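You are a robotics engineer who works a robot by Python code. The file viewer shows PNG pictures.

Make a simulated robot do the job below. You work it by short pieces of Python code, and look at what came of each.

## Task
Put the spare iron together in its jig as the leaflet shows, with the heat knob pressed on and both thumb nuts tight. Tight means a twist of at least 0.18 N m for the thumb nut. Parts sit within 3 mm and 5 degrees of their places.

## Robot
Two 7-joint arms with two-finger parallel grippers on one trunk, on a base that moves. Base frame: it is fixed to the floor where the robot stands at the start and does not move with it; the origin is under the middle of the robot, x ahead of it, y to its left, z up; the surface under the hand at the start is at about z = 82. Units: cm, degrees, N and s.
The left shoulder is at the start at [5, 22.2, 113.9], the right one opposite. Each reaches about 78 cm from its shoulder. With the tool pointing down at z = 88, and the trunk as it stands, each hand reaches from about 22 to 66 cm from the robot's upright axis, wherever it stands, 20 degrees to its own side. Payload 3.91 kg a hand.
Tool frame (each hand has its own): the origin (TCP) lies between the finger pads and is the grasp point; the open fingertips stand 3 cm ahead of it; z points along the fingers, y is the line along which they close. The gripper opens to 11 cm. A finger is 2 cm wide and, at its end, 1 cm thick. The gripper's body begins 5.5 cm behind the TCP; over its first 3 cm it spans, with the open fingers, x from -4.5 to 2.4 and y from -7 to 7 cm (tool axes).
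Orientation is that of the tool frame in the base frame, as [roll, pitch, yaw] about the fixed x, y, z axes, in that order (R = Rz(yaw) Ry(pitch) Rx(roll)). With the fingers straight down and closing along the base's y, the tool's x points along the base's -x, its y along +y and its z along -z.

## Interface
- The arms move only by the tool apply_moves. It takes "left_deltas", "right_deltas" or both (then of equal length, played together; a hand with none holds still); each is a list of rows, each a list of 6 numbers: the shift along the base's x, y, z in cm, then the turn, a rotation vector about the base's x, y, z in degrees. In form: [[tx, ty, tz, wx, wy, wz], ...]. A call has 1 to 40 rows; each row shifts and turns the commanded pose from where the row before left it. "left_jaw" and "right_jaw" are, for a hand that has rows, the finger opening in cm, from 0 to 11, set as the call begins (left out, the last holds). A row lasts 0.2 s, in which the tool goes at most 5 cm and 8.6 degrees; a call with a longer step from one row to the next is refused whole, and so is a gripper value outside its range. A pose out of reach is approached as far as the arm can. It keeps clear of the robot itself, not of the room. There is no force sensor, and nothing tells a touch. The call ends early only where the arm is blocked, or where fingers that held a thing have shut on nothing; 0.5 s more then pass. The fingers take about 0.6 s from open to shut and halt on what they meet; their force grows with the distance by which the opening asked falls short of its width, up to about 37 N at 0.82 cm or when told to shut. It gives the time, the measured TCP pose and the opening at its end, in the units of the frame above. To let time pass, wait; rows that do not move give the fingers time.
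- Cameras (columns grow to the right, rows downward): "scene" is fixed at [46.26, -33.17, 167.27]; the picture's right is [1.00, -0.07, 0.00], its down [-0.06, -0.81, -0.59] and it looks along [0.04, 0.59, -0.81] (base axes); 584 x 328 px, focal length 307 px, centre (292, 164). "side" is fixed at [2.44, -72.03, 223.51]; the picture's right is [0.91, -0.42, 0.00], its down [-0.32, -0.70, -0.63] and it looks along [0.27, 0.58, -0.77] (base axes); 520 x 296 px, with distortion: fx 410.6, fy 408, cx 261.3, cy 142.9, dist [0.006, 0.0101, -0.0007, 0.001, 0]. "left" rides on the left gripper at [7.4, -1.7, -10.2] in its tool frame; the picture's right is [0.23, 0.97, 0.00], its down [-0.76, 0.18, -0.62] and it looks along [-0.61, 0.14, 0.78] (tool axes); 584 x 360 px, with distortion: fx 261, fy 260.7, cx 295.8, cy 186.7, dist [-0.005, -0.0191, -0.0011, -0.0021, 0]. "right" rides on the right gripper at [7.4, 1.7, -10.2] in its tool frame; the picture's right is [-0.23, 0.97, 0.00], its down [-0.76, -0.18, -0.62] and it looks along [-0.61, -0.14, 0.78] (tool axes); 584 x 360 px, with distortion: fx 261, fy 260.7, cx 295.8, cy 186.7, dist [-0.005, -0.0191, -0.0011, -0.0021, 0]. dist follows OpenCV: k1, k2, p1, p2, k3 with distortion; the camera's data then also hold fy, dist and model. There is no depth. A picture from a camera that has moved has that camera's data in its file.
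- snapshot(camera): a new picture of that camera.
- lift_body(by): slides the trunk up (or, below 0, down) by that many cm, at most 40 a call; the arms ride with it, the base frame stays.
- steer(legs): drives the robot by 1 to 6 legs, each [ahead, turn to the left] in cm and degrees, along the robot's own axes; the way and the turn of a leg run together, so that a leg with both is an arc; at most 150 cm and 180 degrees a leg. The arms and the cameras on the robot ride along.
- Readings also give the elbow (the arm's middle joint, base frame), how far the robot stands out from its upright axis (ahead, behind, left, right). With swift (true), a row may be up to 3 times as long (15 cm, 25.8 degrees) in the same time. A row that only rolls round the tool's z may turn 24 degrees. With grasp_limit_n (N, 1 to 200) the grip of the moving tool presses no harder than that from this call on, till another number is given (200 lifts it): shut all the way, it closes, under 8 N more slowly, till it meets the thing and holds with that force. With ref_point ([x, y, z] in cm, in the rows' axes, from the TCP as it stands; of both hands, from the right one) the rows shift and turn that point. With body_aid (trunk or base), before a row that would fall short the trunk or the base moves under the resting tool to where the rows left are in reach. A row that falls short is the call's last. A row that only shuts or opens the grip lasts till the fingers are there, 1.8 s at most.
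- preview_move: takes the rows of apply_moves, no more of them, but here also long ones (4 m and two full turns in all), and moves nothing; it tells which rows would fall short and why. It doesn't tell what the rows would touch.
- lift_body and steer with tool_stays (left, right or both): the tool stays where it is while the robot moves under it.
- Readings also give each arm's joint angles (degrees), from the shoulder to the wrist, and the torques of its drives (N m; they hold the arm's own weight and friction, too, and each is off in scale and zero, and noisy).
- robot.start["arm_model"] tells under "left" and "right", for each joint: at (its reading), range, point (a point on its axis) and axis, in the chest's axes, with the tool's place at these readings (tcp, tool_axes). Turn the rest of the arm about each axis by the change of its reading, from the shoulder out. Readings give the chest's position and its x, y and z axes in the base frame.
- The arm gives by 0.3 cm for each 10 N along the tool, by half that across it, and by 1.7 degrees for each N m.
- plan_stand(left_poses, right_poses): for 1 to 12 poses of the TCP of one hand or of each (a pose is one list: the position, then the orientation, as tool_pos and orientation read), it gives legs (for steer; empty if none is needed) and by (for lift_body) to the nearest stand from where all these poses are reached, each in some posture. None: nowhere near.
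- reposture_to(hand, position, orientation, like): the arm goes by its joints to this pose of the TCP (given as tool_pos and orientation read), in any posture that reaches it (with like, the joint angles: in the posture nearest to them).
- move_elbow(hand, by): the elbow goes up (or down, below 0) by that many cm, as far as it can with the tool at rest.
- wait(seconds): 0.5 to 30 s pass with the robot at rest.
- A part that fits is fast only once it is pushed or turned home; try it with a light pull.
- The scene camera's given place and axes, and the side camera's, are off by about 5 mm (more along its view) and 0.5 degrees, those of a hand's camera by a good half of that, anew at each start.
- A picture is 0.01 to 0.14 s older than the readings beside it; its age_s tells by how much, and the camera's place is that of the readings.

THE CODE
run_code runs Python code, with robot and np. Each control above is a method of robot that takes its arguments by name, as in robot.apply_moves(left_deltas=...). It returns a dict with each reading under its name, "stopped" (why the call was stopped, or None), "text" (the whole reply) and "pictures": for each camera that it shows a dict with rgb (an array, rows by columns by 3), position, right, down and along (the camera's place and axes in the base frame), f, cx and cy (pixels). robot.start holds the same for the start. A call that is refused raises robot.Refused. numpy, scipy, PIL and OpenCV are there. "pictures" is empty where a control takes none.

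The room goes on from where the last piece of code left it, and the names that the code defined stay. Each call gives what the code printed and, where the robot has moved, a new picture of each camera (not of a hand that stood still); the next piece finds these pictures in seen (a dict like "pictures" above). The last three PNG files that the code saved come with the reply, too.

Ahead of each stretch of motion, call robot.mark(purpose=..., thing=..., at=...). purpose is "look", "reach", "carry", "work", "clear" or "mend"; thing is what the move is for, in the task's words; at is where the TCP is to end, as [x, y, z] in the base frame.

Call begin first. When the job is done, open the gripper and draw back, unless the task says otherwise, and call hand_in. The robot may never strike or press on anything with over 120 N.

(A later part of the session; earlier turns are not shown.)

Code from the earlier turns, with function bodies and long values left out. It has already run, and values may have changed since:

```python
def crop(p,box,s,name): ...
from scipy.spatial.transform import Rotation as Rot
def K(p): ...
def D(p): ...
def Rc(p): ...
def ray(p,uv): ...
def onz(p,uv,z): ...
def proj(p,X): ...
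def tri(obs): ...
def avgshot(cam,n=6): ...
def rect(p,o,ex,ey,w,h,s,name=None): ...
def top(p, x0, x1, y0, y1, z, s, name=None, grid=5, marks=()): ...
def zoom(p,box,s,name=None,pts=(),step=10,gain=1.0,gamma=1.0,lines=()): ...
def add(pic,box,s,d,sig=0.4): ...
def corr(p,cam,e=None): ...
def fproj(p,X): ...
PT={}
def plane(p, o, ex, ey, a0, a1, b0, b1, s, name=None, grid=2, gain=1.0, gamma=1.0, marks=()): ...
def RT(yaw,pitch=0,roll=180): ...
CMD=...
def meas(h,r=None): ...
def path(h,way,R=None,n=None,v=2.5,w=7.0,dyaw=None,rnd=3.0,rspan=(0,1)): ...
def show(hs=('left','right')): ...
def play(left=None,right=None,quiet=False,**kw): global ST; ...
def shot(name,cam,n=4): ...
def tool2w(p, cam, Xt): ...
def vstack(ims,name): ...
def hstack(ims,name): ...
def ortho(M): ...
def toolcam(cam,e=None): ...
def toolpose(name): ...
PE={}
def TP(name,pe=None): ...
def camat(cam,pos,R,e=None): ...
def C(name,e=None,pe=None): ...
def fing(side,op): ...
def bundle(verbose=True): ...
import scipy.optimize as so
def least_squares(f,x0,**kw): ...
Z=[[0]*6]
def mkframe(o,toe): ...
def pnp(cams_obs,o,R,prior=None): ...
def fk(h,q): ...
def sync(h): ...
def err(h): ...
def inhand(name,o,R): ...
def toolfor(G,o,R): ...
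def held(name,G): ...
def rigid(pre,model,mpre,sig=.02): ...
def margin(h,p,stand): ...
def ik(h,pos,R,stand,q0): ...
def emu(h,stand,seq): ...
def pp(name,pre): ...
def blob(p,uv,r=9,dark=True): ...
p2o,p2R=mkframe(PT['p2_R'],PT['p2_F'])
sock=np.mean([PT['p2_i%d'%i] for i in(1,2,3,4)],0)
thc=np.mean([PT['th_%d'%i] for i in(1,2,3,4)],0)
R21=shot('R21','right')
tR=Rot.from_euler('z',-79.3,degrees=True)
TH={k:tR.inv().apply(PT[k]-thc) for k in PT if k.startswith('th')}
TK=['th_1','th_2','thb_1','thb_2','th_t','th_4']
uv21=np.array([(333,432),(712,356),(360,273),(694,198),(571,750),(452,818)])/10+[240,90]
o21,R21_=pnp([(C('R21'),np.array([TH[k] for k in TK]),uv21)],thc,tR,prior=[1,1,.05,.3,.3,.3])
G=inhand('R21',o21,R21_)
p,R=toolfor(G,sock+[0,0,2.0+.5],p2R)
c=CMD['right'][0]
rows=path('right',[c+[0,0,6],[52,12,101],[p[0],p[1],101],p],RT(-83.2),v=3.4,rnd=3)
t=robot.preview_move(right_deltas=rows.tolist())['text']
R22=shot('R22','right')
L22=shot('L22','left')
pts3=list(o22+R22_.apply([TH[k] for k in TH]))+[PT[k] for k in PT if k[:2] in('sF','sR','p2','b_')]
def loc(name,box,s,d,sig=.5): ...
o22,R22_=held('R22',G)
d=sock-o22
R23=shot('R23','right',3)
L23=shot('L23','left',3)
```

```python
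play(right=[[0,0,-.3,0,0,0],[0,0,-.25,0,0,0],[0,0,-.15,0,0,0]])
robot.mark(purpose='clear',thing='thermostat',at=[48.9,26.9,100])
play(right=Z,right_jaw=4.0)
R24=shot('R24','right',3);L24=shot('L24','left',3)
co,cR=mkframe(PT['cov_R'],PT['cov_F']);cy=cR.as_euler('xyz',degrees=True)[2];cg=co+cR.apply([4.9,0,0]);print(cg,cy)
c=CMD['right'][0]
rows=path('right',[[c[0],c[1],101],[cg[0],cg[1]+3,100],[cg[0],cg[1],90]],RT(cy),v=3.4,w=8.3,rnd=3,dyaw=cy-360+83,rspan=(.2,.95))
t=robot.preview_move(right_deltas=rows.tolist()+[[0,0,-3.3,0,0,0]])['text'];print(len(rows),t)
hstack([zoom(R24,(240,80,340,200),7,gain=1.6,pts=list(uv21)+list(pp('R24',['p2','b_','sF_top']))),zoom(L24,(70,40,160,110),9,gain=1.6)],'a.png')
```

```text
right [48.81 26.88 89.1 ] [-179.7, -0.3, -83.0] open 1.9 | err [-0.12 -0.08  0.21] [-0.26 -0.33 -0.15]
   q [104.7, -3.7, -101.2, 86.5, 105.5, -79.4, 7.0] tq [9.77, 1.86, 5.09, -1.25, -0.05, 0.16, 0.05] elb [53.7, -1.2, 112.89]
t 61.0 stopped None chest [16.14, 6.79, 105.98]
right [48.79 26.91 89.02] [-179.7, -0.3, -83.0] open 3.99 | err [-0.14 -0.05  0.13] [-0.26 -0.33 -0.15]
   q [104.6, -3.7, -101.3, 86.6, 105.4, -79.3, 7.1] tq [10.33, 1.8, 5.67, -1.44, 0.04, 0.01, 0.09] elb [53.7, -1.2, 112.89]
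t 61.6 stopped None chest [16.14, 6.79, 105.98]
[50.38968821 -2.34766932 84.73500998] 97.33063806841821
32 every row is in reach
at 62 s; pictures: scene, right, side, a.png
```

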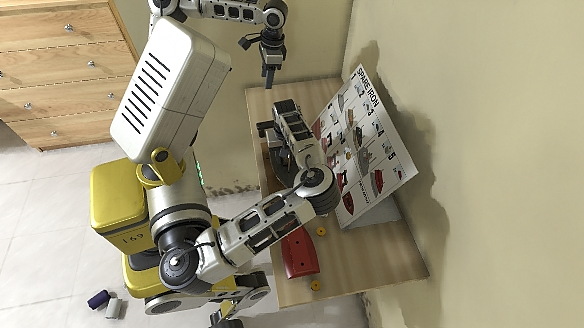

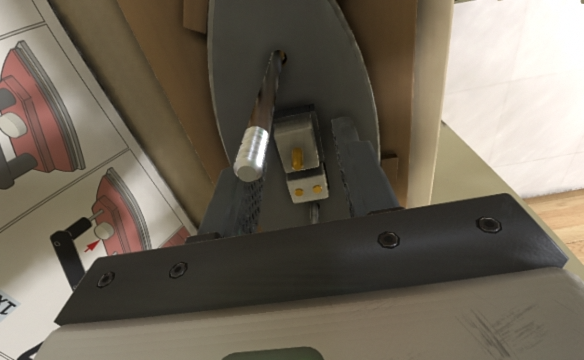

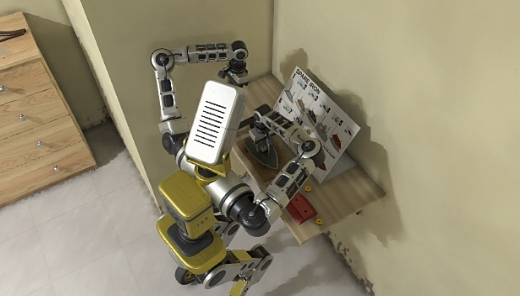

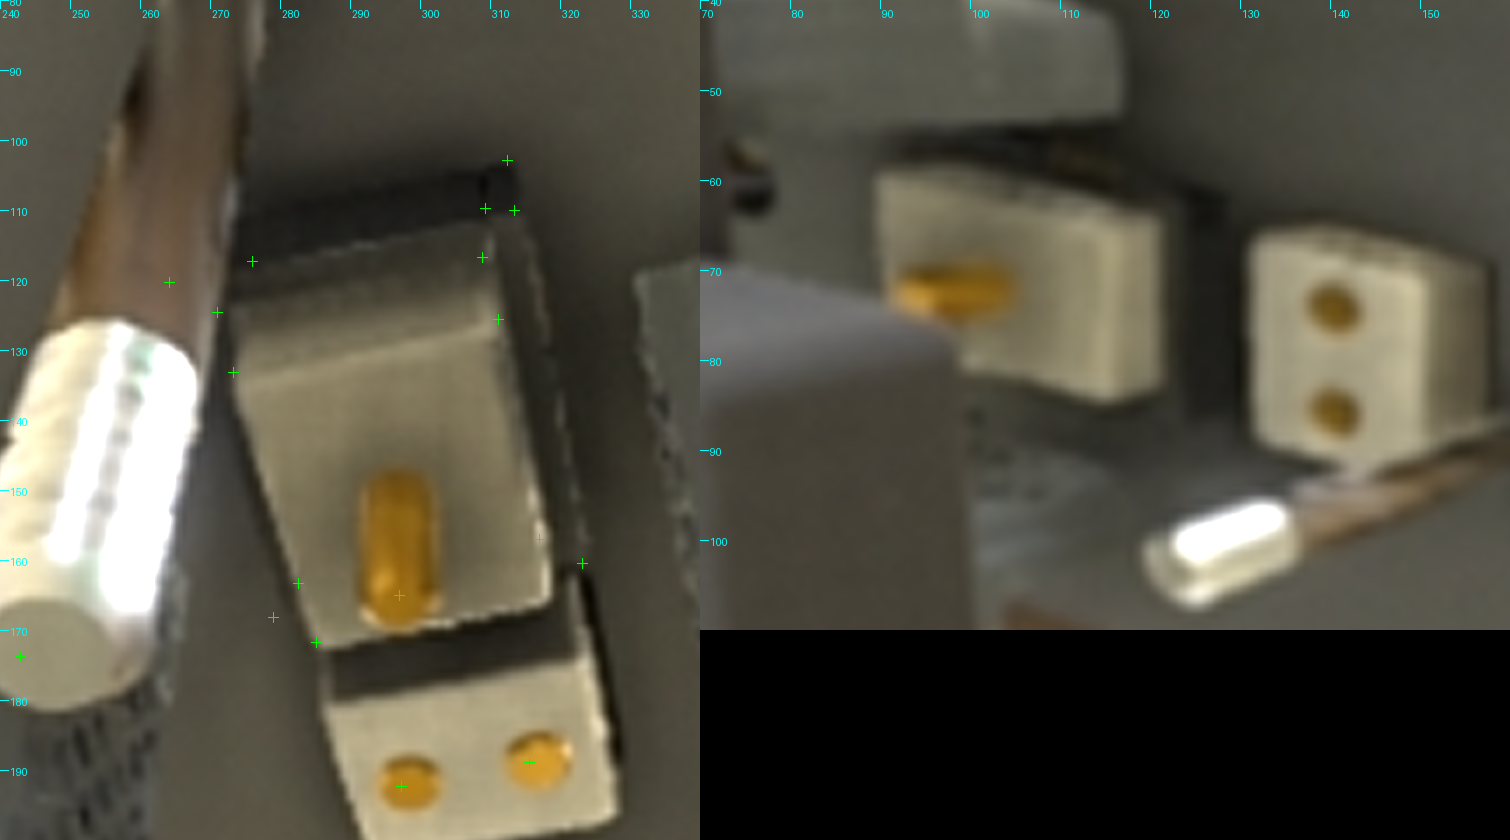

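```python
robot.mark(purpose='reach',thing='red cover',at=[50.4,-2.3,86.7])
play(right=rows,right_jaw=7.0)
R25=shot('R25','right');L25=shot('L25','left')
zoom(R25,(170,0,470,250),5,'a.png',pts=pp('R25',['cov','nut','knob']),gain=1.3)
zoom(L25,(40,20,200,120),8,'b.png',gain=1.5)
```

```text
right [50.26 -2.34 90.14] [179.9, -0.1, 97.2] open 7.01 | err [-0.13  0.01  0.14] [ 0.11 -0.09 -0.13]
   q [137.4, 48.3, -134.1, 136.5, 108.0, -65.8, 172.0] tq [5.84, -2.47, 3.95, -1.32, -0.08, 0.21, 0.07] elb [48.18, -28.94, 120.34]
t 68.5 stopped None chest [16.14, 6.79, 106.03]
at 68 s; pictures: scene, right, side, a.png, b.png
```

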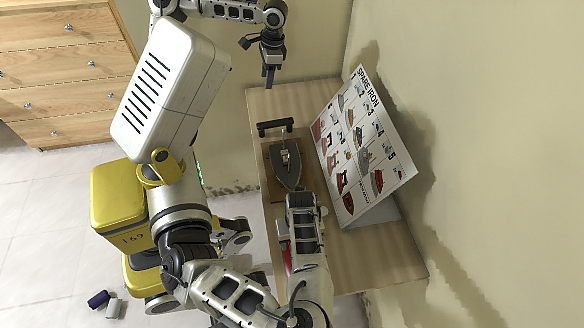

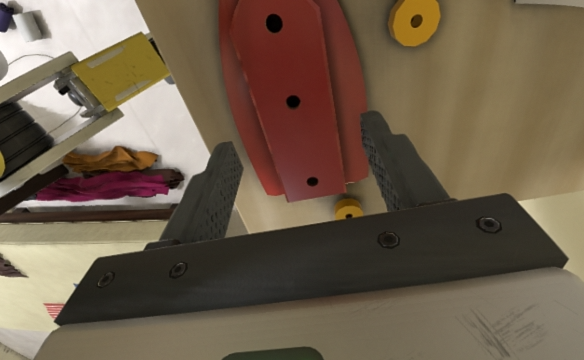

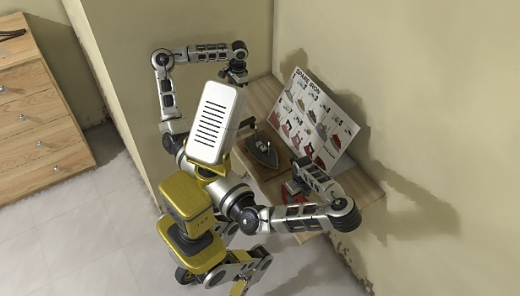

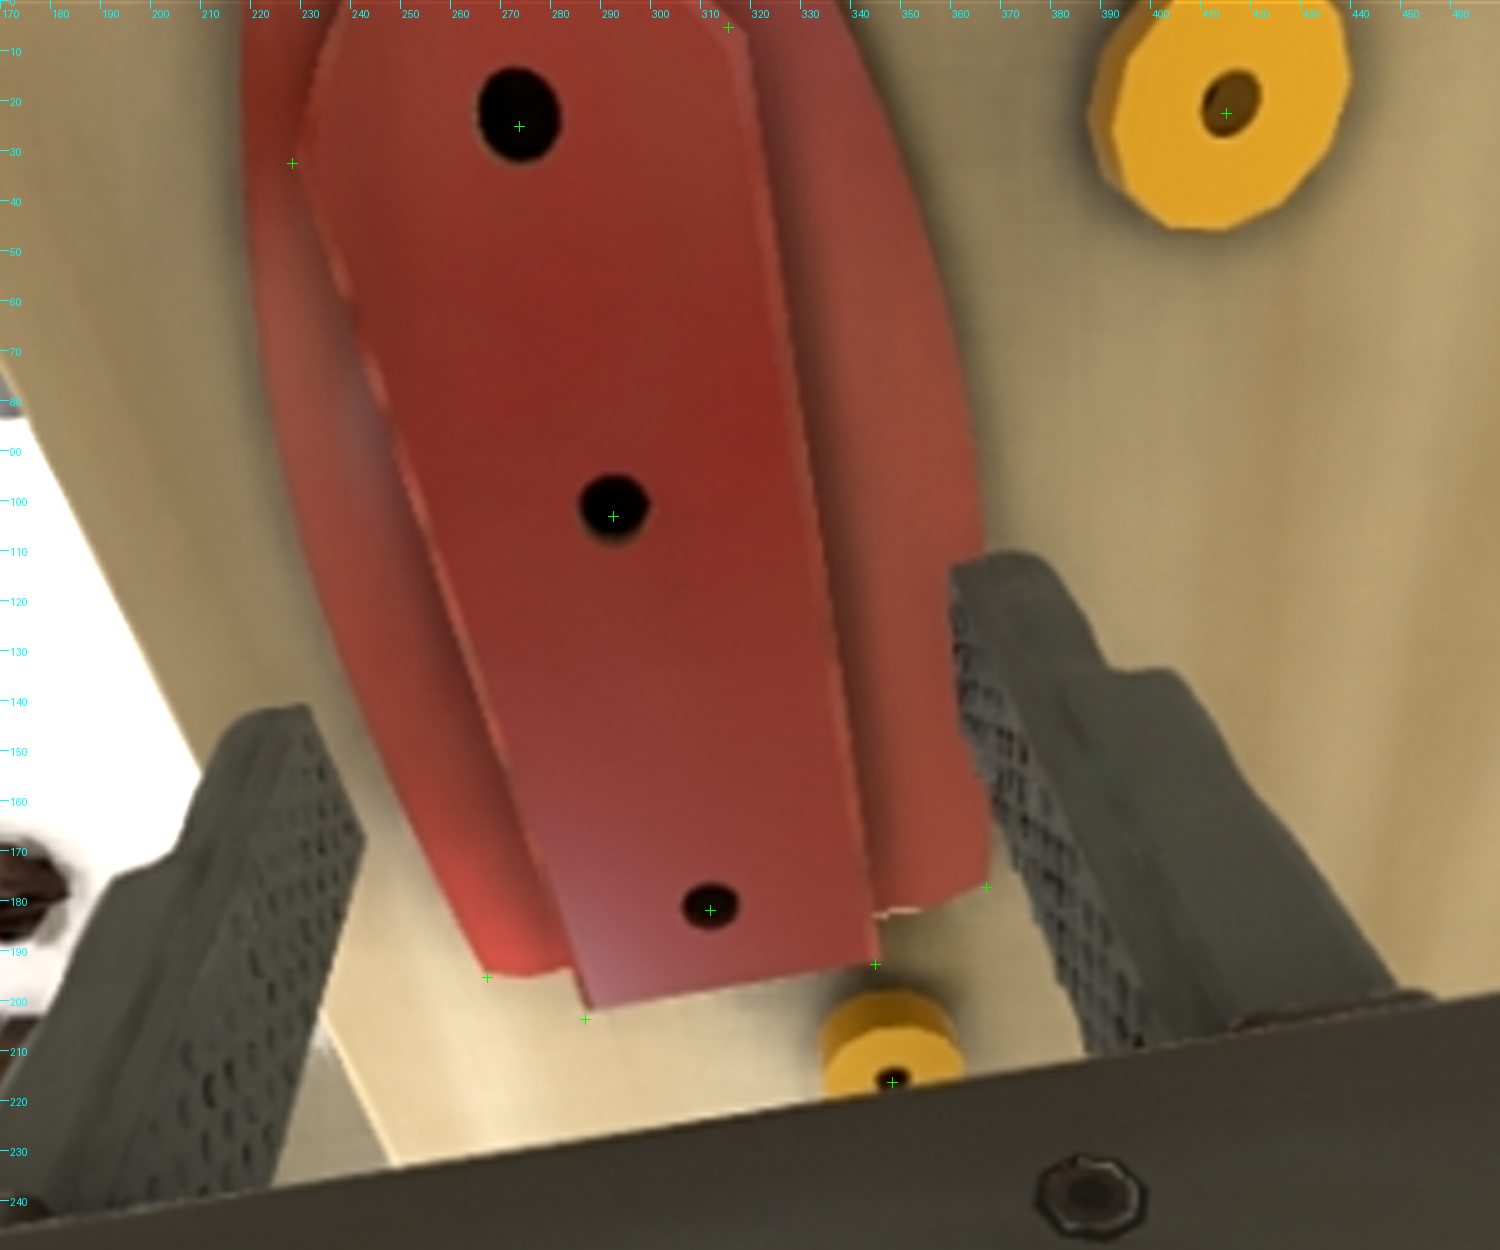

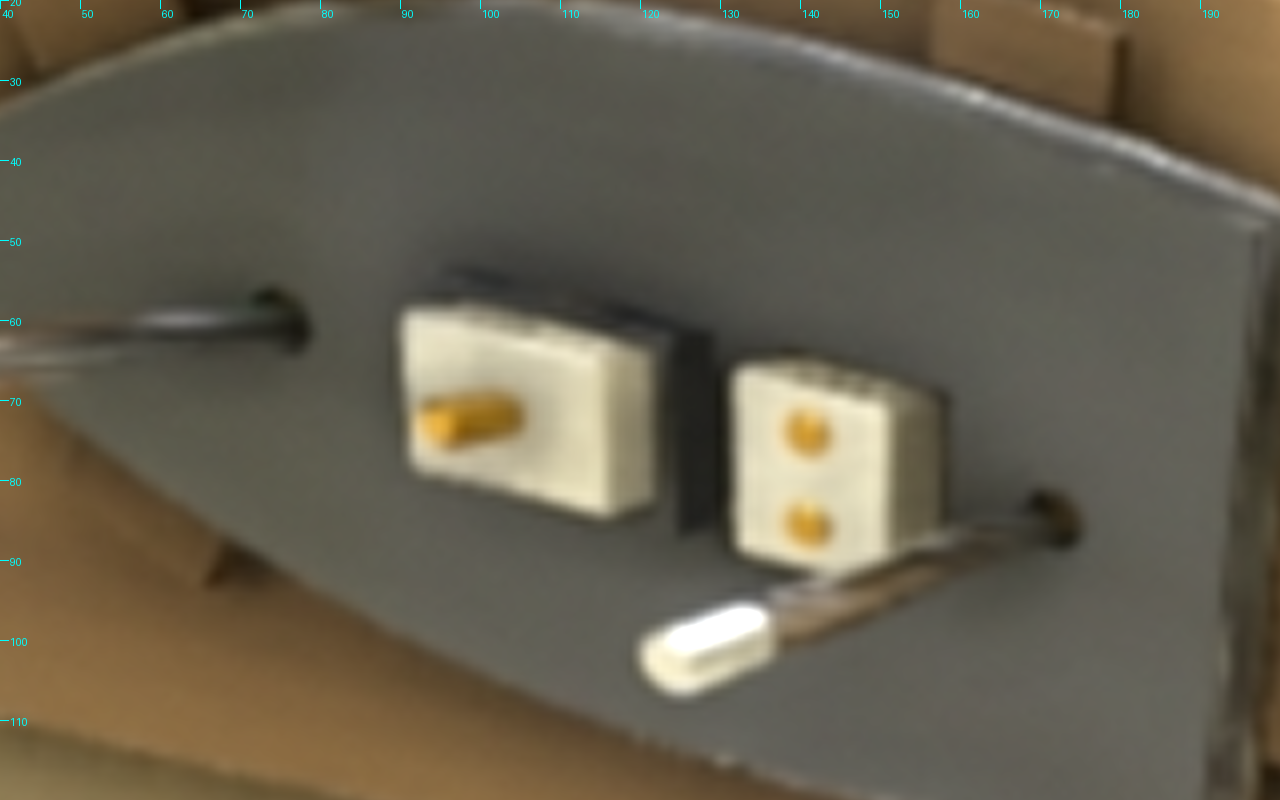

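```python
add('R25',(170,0),5,dict(cov_F=(519,115),cov_M=(614,510),cov_R=(710,906),nutA=(1231,103),nutB=(893,1080),cov_r1=(881,960,.7),cov_r2=(587,1013,.7)))
add('R24',(240,80),7,dict(sh_t=(399,604,.7),b_1=(538,761),b_2=(410,784),sF_top=(46,655,1)))
add('L25',(40,20),8,dict(sh_t=(432,425,.7),b_1=(808,432),b_2=(808,527),sR_top=(669,664,.7)))
bundle(['cov_F','cov_M','cov_R','sh_','nut','sF_top','sR_top'])
def zalong(name,X,uv): 
    r=so.least_squares(lambda z:(fproj(C(name),X+[0,0,z[0]])[0]-uv),[0.]);return r.x.round(2),r.fun.round(1)
print(zalong('R10',PT['cov_r2'],np.array([1001,742])/6),zalong('R10',PT['cov_r1'],np.array([803,540])/6),zalong('R11',PT['cov_r1'],np.array([888,1113])/6+[190,0]))
co,cR=mkframe(PT['cov_R'],PT['cov_F']);CV={k:cR.inv().apply(PT[k]-co) for k in PT if k.startswith('cov_')};print({k:v.round(2).tolist() for k,v in CV.items()})
cg=co+cR.apply([4.9,0,0]); d=cg+[0,0,2.1]-TP('R25')[0];print(d)
play(right=path('right',[CMD['right'][0]+d],v=1.3))
if np.abs(err('right')).max()<.35: play(right=Z,right_jaw=0,grasp_limit_n=28)
R26=shot('R26','right')
zoom(R26,(170,0,420,250),5,'a.png',pts=pp('R26',['cov']),gain=1.3)
```

```text
L0 rms 0.23 [ 0.03  0.02  0.02 -0.01 -0.02 -0.02] []
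R0 rms 0.28 [ 0.01  0.1  -0.03 -0.01  0.    0.03] []
sc rms 0.28  []
sd rms 0.50  []
L1 rms 0.07 [-0.01 -0.02  0.01 -0.    0.    0.  ] []
L6 rms 0.23 [ 0.01 -0.    0.02  0.02  0.01  0.01] []
R6 rms 0.14 [ 0.    0.01 -0.01 -0.   -0.    0.  ] []
L8 rms 0.09 [-0.04  0.03  0.01  0.   -0.    0.  ] []
L10 rms 0.29 [ 0.02 -0.03  0.02 -0.02 -0.01  0.01] []
R10 rms 0.29 [ 0.03 -0.   -0.03 -0.02 -0.01 -0.02] []
L11 rms 0.22 [-0.01 -0.01 -0.01 -0.    0.01 -0.01] []
R11 rms 0.15 [-0.02  0.03  0.02  0.    0.01 -0.01] []
R12 rms 0.15 [ 0.02 -0.06 -0.01 -0.01 -0.   -0.  ] []
R15 rms 0.07 [-0.01 -0.01 -0.   -0.    0.   -0.  ] []
R16 rms 0.03 [-0.01 -0.01 -0.   -0.    0.   -0.  ] []
R17 rms 0.09 [-0.04  0.01 -0.   -0.   -0.   -0.  ] []
R19 rms 0.23 [-0.09 -0.01  0.06 -0.02 -0.    0.02] []
R20 rms 0.29 [-0.01 -0.02 -0.02 -0.   -0.    0.  ] []
L20 rms 0.29 [ 0.01  0.04 -0.02  0.02 -0.01 -0.  ] []
R24 rms 0.09 [ 0.06 -0.    0.01  0.01  0.   -0.  ] []
R25 rms 0.16 [-0.01 -0.06 -0.01 -0.01  0.    0.  ] []
L25 rms 0.17 [ 0.01  0.03 -0.01  0.01 -0.    0.  ] []
tool obs rms 0.41
left [ 0.18  0.03  0.64 -0.22 -0.1   0.05] [0.02 0.06 0.09 0.08 0.06 0.05]
right [-0.1   0.19  0.23 -0.01  0.17 -0.16] [0.02 0.06 0.09 0.08 0.06 0.05]
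scene [-0.04  0.29 -0.22 -0.32  0.19  0.02] [0.35 0.33 0.19 0.18 0.2  0.14]
side [ 0.05  0.06 -0.08 -0.1  -0.   -0.07] [0.44 0.46 0.4  0.15 0.14 0.15]
cov_F [49.69  3.14 84.71] [0.03 0.03 0.11]
cov_M [50.21 -1.04 84.72] [0.03 0.04 0.12]
cov_R [51.   -7.19 84.72] [0.03 0.04 0.12]
nutA [57.47  2.38 83.36] [0.03 0.03 0.12]
nutB [ 54.09 -12.56  83.36] [0.03 0.04 0.12]
sF_top [49.48 22.66 94.93] [0.03 0.03 0.12]
sR_top [48.25 33.   94.94] [0.03 0.03 0.12]
sh_t [48.88 26.87 88.53] [0.04 0.05 0.13]
(array([-1.36]), array([-0.2, -0.2])) (array([-1.41]), array([0.5, 0.7])) (array([-1.47]), array([-1. ,  0.2]))
{'cov_F': [10.41, 0.0, -0.01], 'cov_M': [6.2, 0.01, -0.0], 'cov_R': [0.0, 0.0, 0.0], 'cov_hf': [-2.42, -4.49, -2.38], 'cov_hn': [-2.41, 4.43, -2.36], 'cov_toe': [16.6, -0.02, -2.62], 'cov_r1': [-1.65, -2.34, -0.01], 'cov_r2': [-1.76, 2.37, -0.06], 'cov_r3': [10.61, 2.4, -0.03], 'cov_r4': [13.51, -0.09, 0.01], 'cov_r5': [10.75, -2.25, -0.08]}
[ 0.05855714  0.14875208 -3.30198235]
right [50.27 -2.23 86.98] [-180.0, 0.0, 97.2] open 7.01 | err [-0.18 -0.03  0.28] [-0.    0.   -0.13]
   q [140.5, 38.9, -146.5, 136.9, 106.3, -51.8, 172.5] tq [6.77, -1.8, 3.5, -1.2, -0.13, 0.19, 0.16] elb [48.32, -25.22, 123.27]
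t 69.5 stopped None chest [16.14, 6.79, 106.03]
right [50.27 -2.23 86.99] [-180.0, 0.0, 97.2] open 4.76 | err [-0.18 -0.03  0.29] [-0.    0.   -0.13]
   q [140.5, 39.0, -146.4, 136.9, 106.3, -52.0, 172.4] tq [6.79, -1.43, 3.31, -1.56, -0.06, 0.17, 0.13] elb [48.37, -25.47, 123.2]
t 70.8 stopped None chest [16.14, 6.79, 106.02]
at 71 s; pictures: scene, right, side, a.png
```

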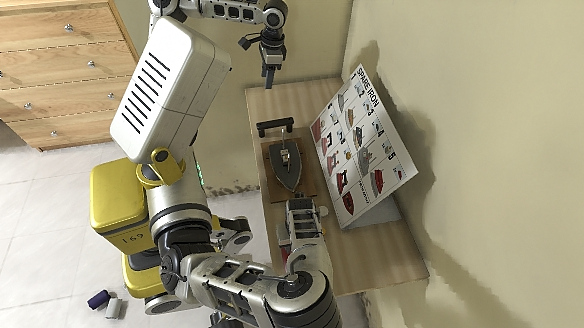

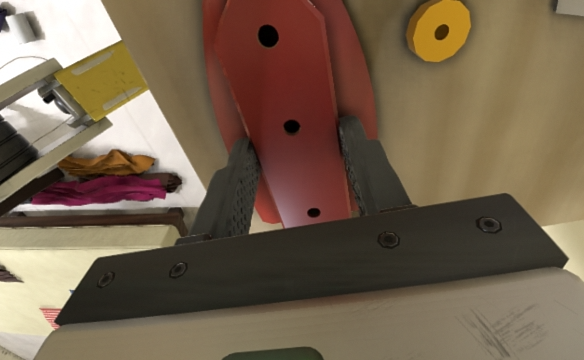

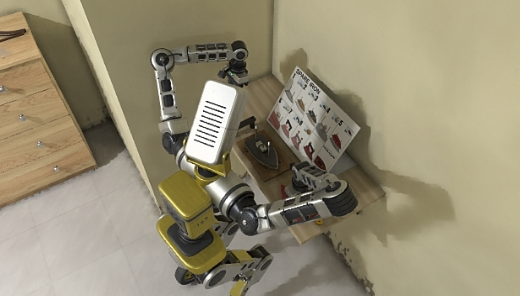

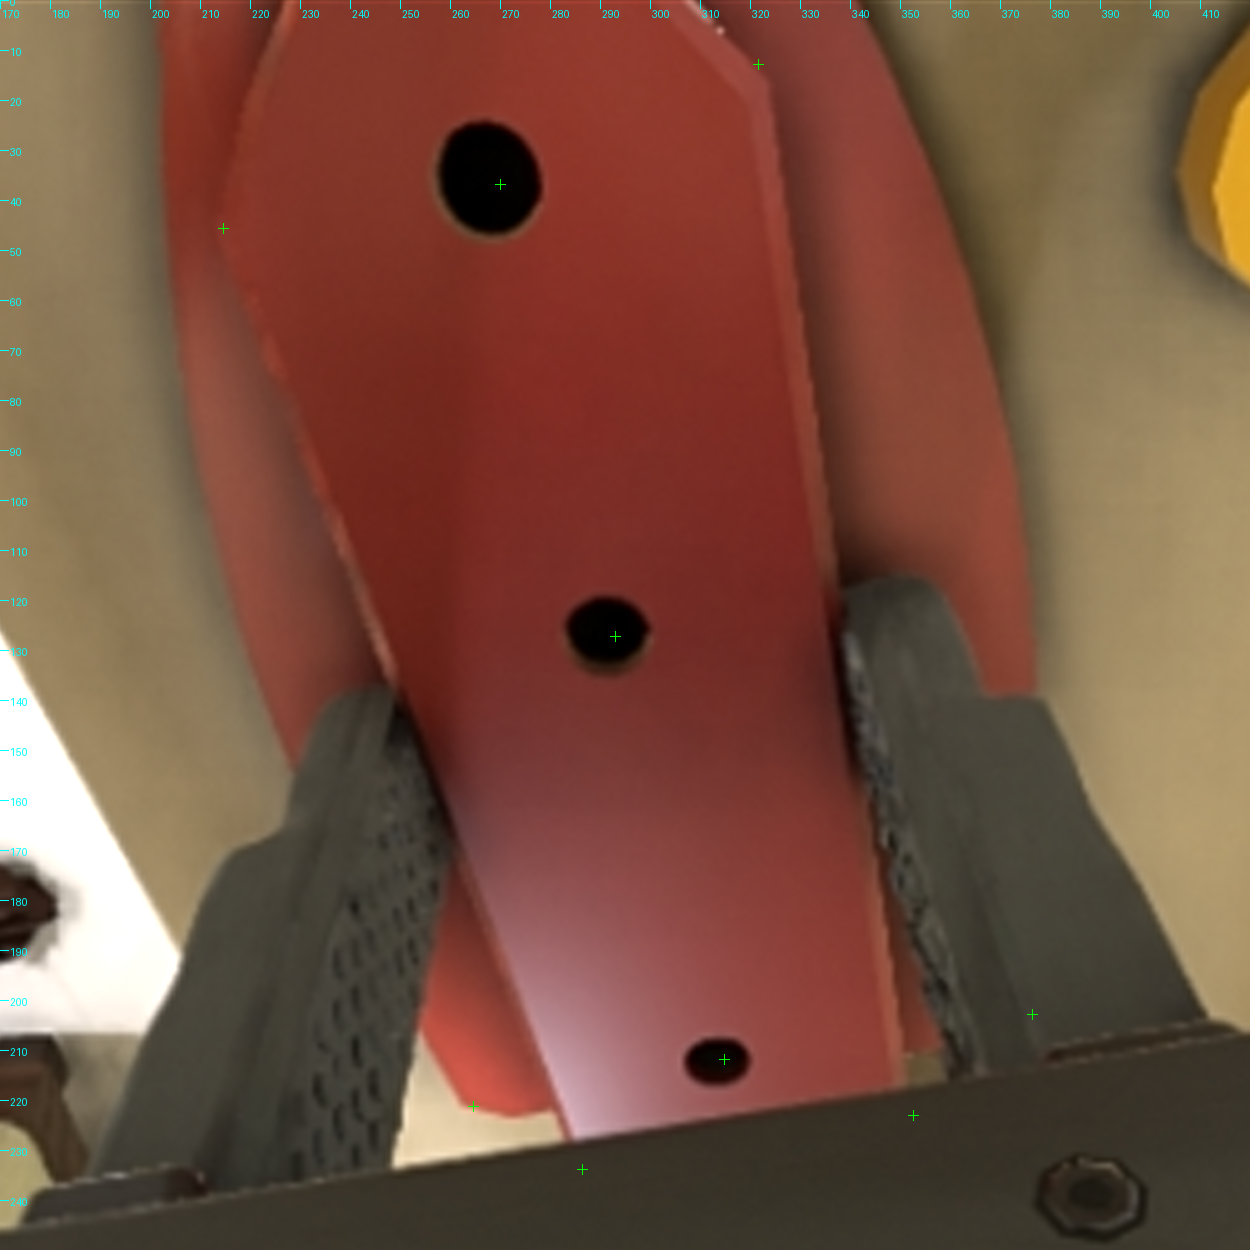

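```python
CK=['cov_F','cov_M','cov_R'];uv26=np.array([(488,180),(606,636),(716,1061)])/5+[170,0]
o26,R26_=pnp([(C('R26'),np.array([CV[k] for k in CK]),uv26)],co,cR,prior=[1,1,.1,.15,.15,3])
G=inhand('R26',o26,R26_);print(G[0],G[1].as_euler('xyz',degrees=True))
so_,sR_=mkframe(PT['sR_top'],PT['sF_top'])
p,R=toolfor(G,so_+[0,0,3.2],sR_);print(p,R.as_euler('xyz',degrees=True))
robot.mark(purpose='carry',thing='red cover',at=[48.8,28.1,89.8])
c=CMD['right'][0]
rows=path('right',[[c[0],c[1]+1,100],[50,14,101.7],p+[0,-2,1.2],p],R,v=3,w=8.3,rnd=6,dyaw=179.5,rspan=(.07,.88))
t=robot.preview_move(right_deltas=rows.tolist())['text'];print(len(rows),t)
if t.startswith('every'): play(right=rows)
R27=shot('R27','right');L27=shot('L27','left')
o27,R27_=held('R27',G);pts3=list(o27+R27_.apply([CV[k] for k in CV]))+[PT[k] for k in PT if k[-3:]=='top' or k[:3] in('jig','sol')]
zoom(R27,(170,0,420,240),5,'a.png',pts=fproj(C('R27'),pts3),gain=1.3)
zoom(L27,(0,0,300,220),5,'b.png',pts=fproj(C('L27'),pts3),gain=1.5)
print(PT['sR_top']-o27,PT['sF_top']-o27-R27_.apply(CV['cov_F']))
```

```text
pnp rms px 0.07 sd [0.02 0.02 0.04 0.15 0.15 0.17]
[-4.8568213  -0.02855308  2.1841098 ] [179.93054311   0.00620081   0.12256893]
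[ 48.80759001  28.17339547 100.32255615] [-179.93053001    0.0060522   -83.09111638]
30 every row is in reach
right [ 48.73  28.05 100.5 ] [-179.8, -0.1, -83.3] open 4.72 | err [-0.08 -0.12  0.18] [-0.09 -0.14 -0.21]
   q [115.4, -5.6, -92.9, 77.4, 115.6, -90.5, 2.4] tq [9.95, 3.56, 5.72, -1.98, -0.08, -0.01, -0.02] elb [51.5, -0.51, 118.71]
t 77.3 stopped None chest [16.15, 6.8, 105.96]
[-0.00708913  0.12076987 -3.32066345] [ 0.02862958  0.11846104 -3.3298693 ]
at 77 s; pictures: scene, right, side, a.png, b.png
```

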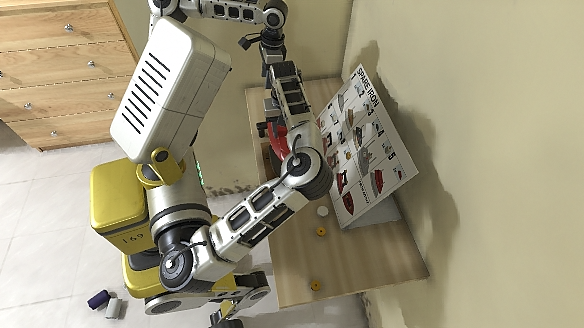

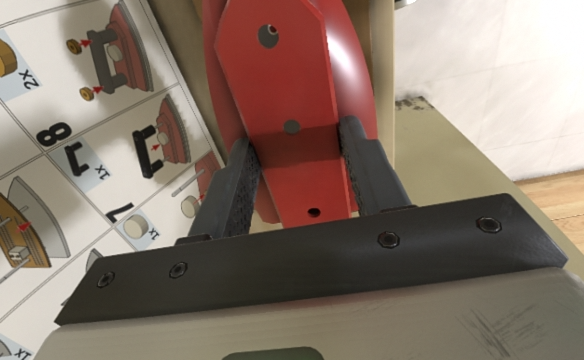

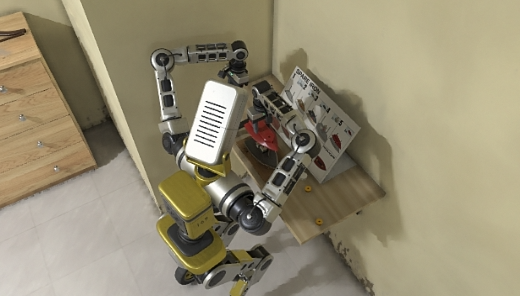

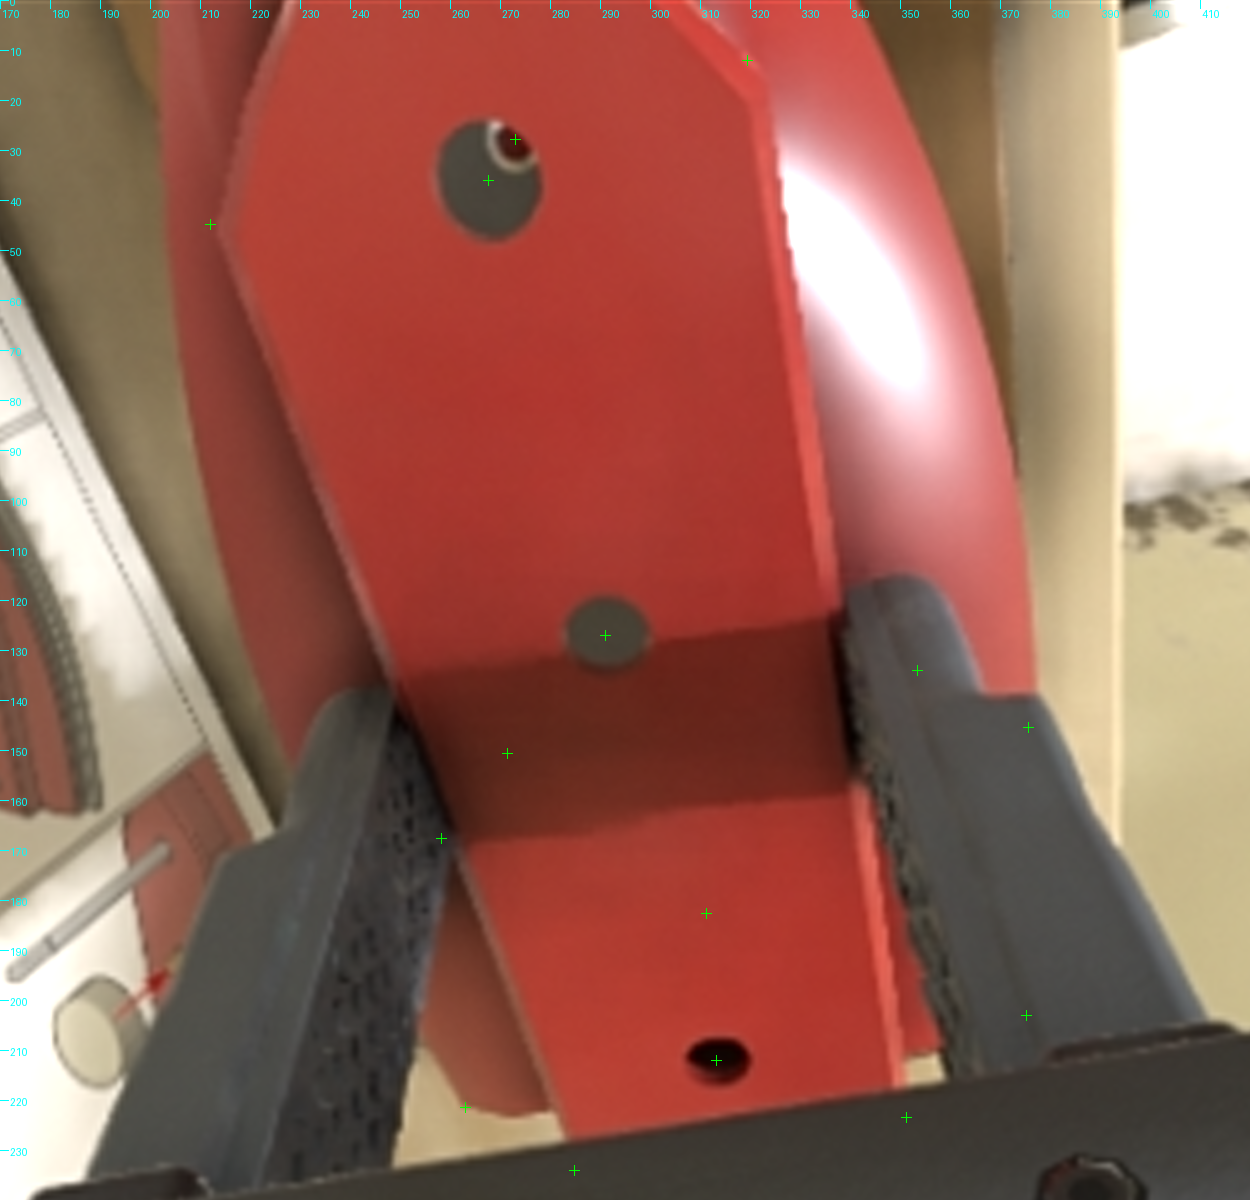

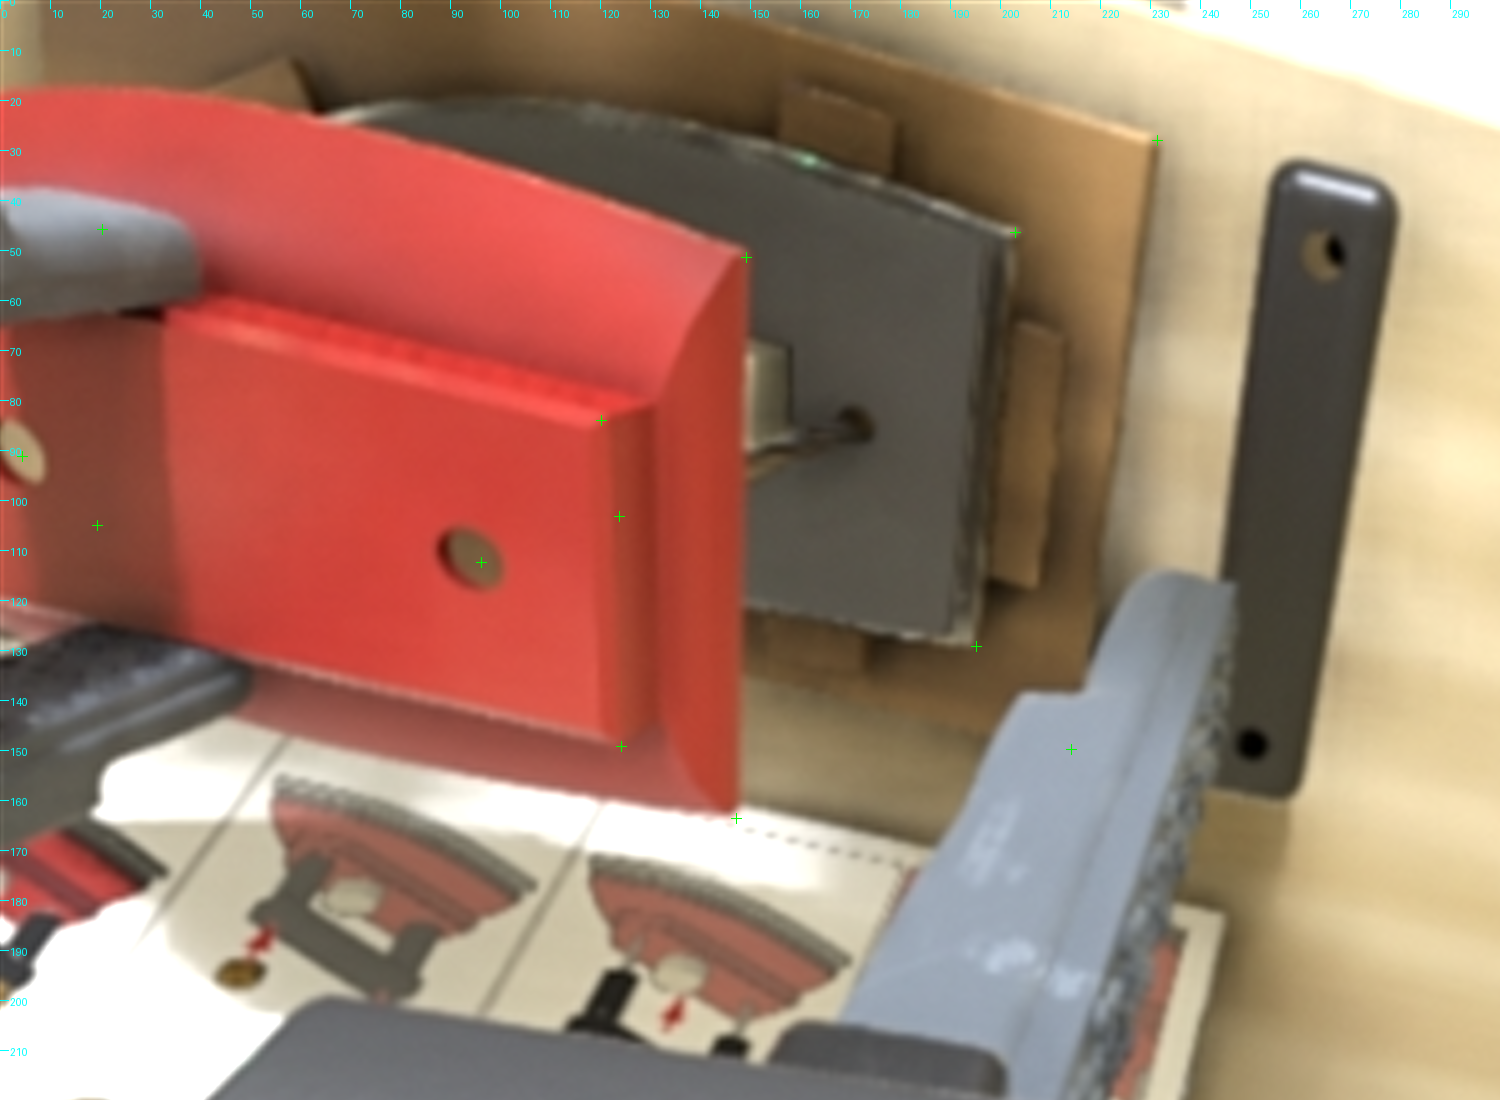

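```python
play(right=[[.04,.15,-.6,0,0,.12],[0,0,-1.0,0,0,0],[0,0,-.9,0,0,0],[0,0,-.5,0,0,0],[0,0,-.5,0,0,0],[0,0,-.3,0,0,0]])
R28=shot('R28','right',3);L28=shot('L28','left',3)
hstack([zoom(R28,(230,10,350,230),5,gain=1.3,pts=uv26),zoom(L28,(20,50,170,160),5,gain=1.3)],'a.png')
```

```text
right [48.78 28.27 96.55] [-179.9, -0.1, -83.2] open 4.72 | err [-0.07 -0.05  0.03] [-0.1  -0.04 -0.23]
   q [111.5, -5.6, -95.3, 80.1, 112.2, -86.8, 4.0] tq [10.33, 2.93, 5.49, -1.96, -0.03, 0.12, 0.09] elb [52.26, -0.21, 116.73]
t 78.8 stopped None chest [16.15, 6.8, 105.96]
at 79 s; pictures: scene, right, side, a.png
```

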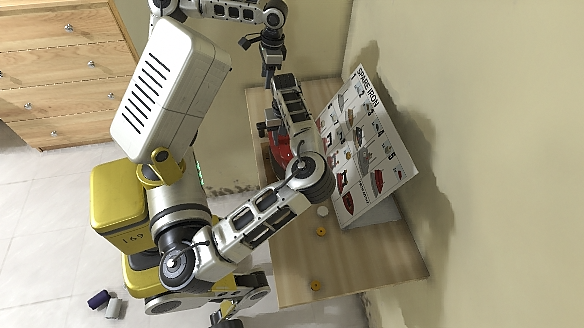

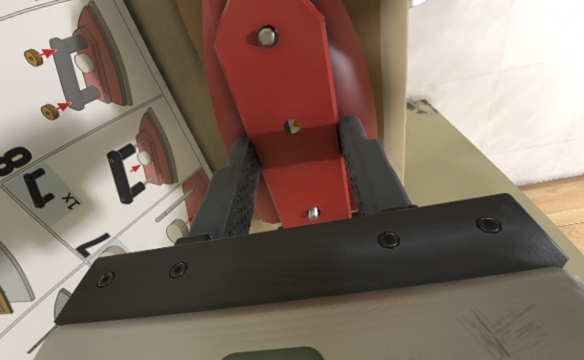

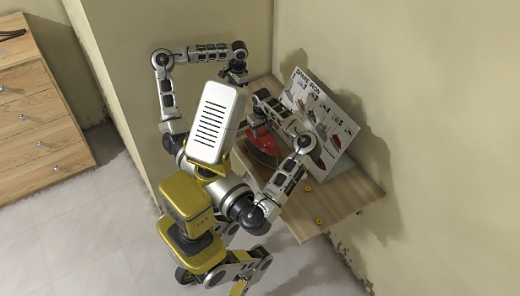

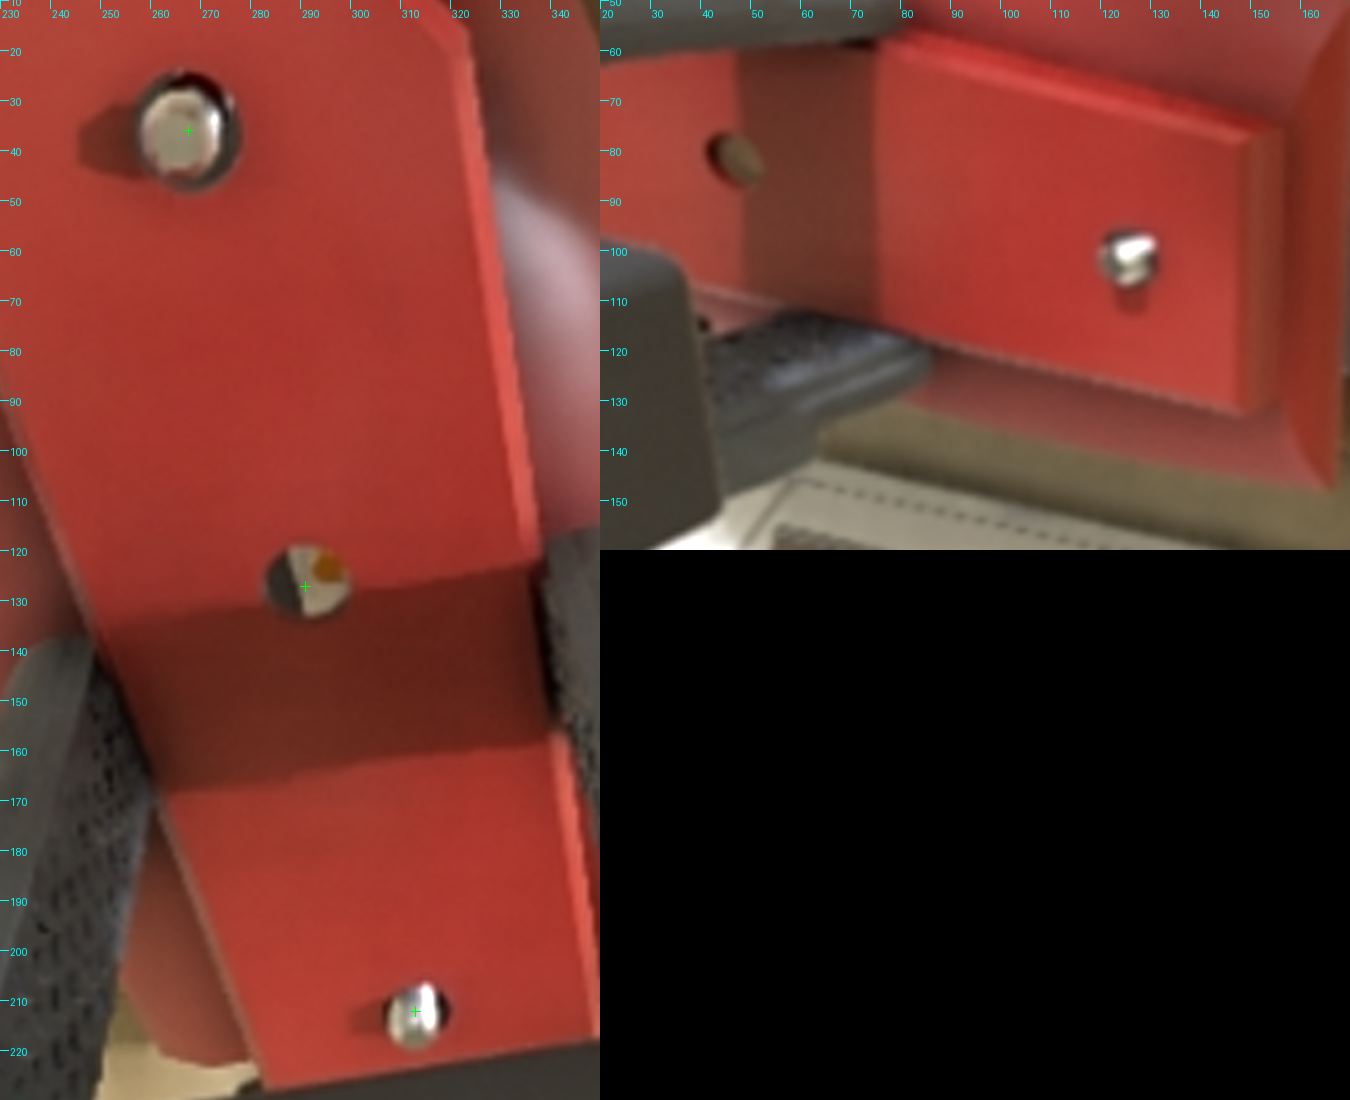

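```python
play(right=[[0,0,-.7,0,0,0],[-.02,0,-1.3,0,0,0],[-.03,-.02,-1.4,0,0,0],[0,0,-1.2,0,0,0],[0,0,-.7,0,0,0],[0,0,-.45,0,0,0],[0,0,-.4,0,0,0],[0,0,-.4,0,0,0],[0,0,-.35,0,0,0]])
R29=shot('R29','right',3);L29=shot('L29','left',3);print(held('R29',G)[0])
hstack([zoom(R29,(210,10,370,230),4,gain=1.3,pts=uv26),zoom(L29,(70,10,220,140),6,gain=1.3)],'a.png')
```

```text
right [48.62 28.27 89.88] [-179.7, -0.1, -83.1] open 4.72 | err [-0.18 -0.03  0.26] [-0.08 -0.24 -0.13]
   q [106.4, -6.2, -101.9, 83.3, 108.0, -78.9, 5.9] tq [9.9, 2.45, 5.61, -1.83, 0.18, 0.02, 0.08] elb [53.02, 0.22, 113.67]
t 80.9 stopped None chest [16.14, 6.79, 106.01]
[48.12425641 33.02306654 87.68950577]
at 81 s; pictures: scene, right, side, a.png
```

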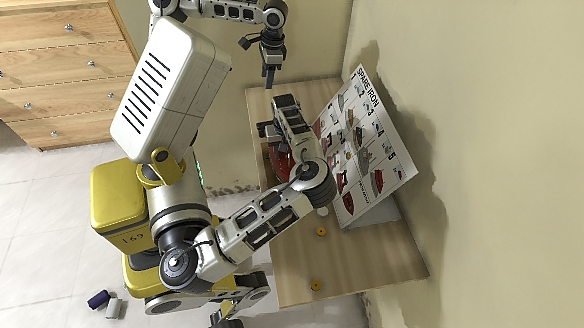

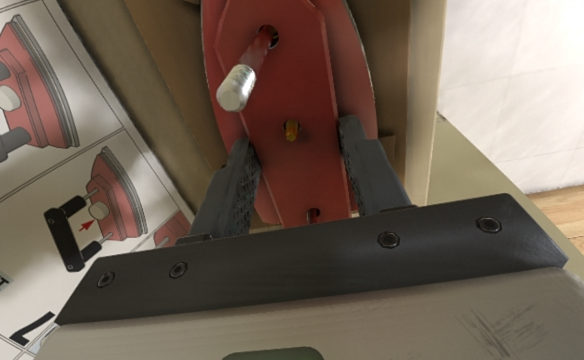

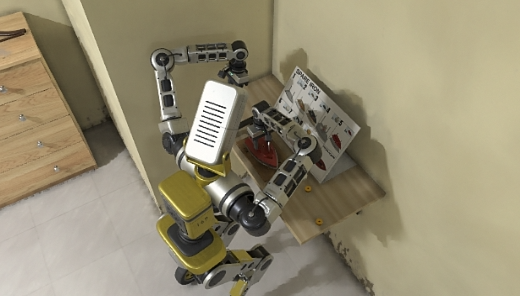

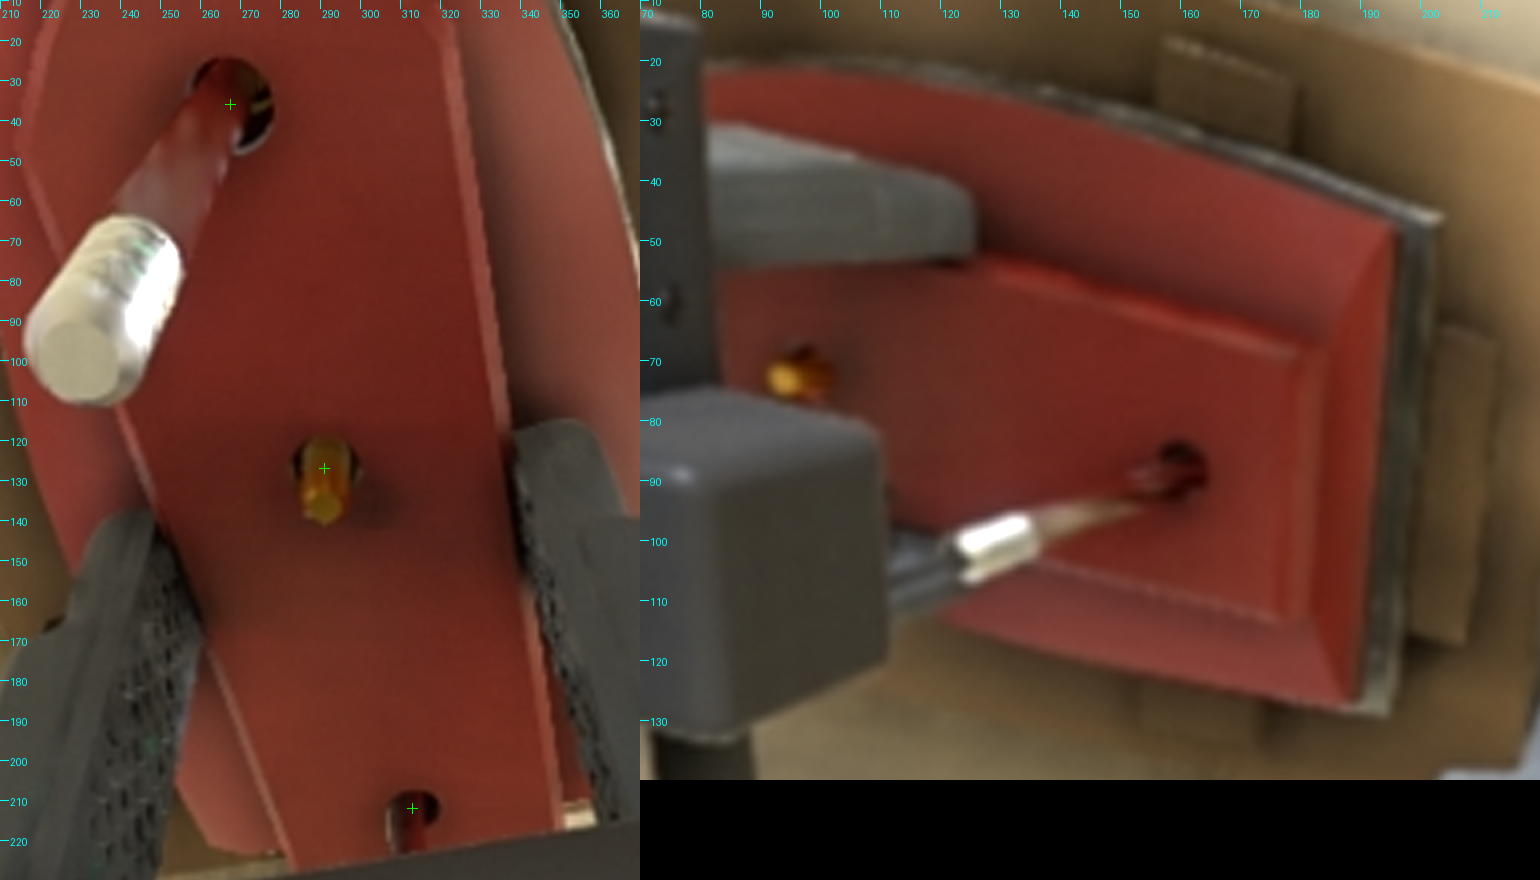

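```python
play(right=[[.03,0,-.15,0,0,0]],quiet=True)
robot.mark(purpose='clear',thing='red cover',at=[48.8,28.2,100])
play(right=Z,right_jaw=6.0)
R30=shot('R30','right',3);L30=shot('L30','left',3)
kn=PT['knob'];print(kn)
robot.mark(purpose='reach',thing='heat knob',at=[58.8,9.0,85.4])
c=CMD['right'][0]
rows=path('right',[[c[0],c[1],100.5],[kn[0]-1.5,kn[1]+3,98],[kn[0],kn[1],88.2]],RT(-150),v=3.2,w=8,rnd=3,rspan=(.3,.85))
t=robot.preview_move(right_deltas=rows.tolist())['text'];print(len(rows),t)
if t.startswith('every'): play(right=rows)
R31=shot('R31','right');L31=shot('L31','left')
zoom(R30,(200,10,370,230),5,'a.png',gain=1.4,pts=uv26)
zoom(R31,(200,50,400,220),7,'b.png',pts=pp('R31',['knob','nutA','lf','jig']))
zoom(L31,(0,0,240,150),6,'c.png',gain=1.5)
```

```text
right [48.73 28.1  89.51] [-179.9, -0.1, -83.2] open 6.05 | err [-0.1  -0.2   0.04] [-0.1  -0.04 -0.23]
   q [106.1, -6.2, -102.1, 83.3, 107.8, -78.8, 5.9] tq [10.7, 2.72, 5.6, -1.32, 0.0, 0.13, 0.06] elb [53.44, 0.05, 113.58]
t 81.9 stopped None chest [16.14, 6.79, 105.99]
[58.80079725  8.99319883 83.24421663]
19 every row is in reach
right [58.9   8.76 88.32] [179.9, -0.2, -150.3] open 6.05 | err [ 0.1  -0.23  0.12] [-0.01  0.22 -0.3 ]
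   q [112.2, 30.5, -114.1, 106.1, 105.8, -73.3, 56.4] tq [10.11, -0.21, 5.55, -0.94, -0.02, 0.18, 0.17] elb [55.14, -18.96, 115.01]
t 86.1 stopped None chest [16.14, 6.84, 105.77]
at 86 s; pictures: scene, right, side, a.png, b.png, c.png
```

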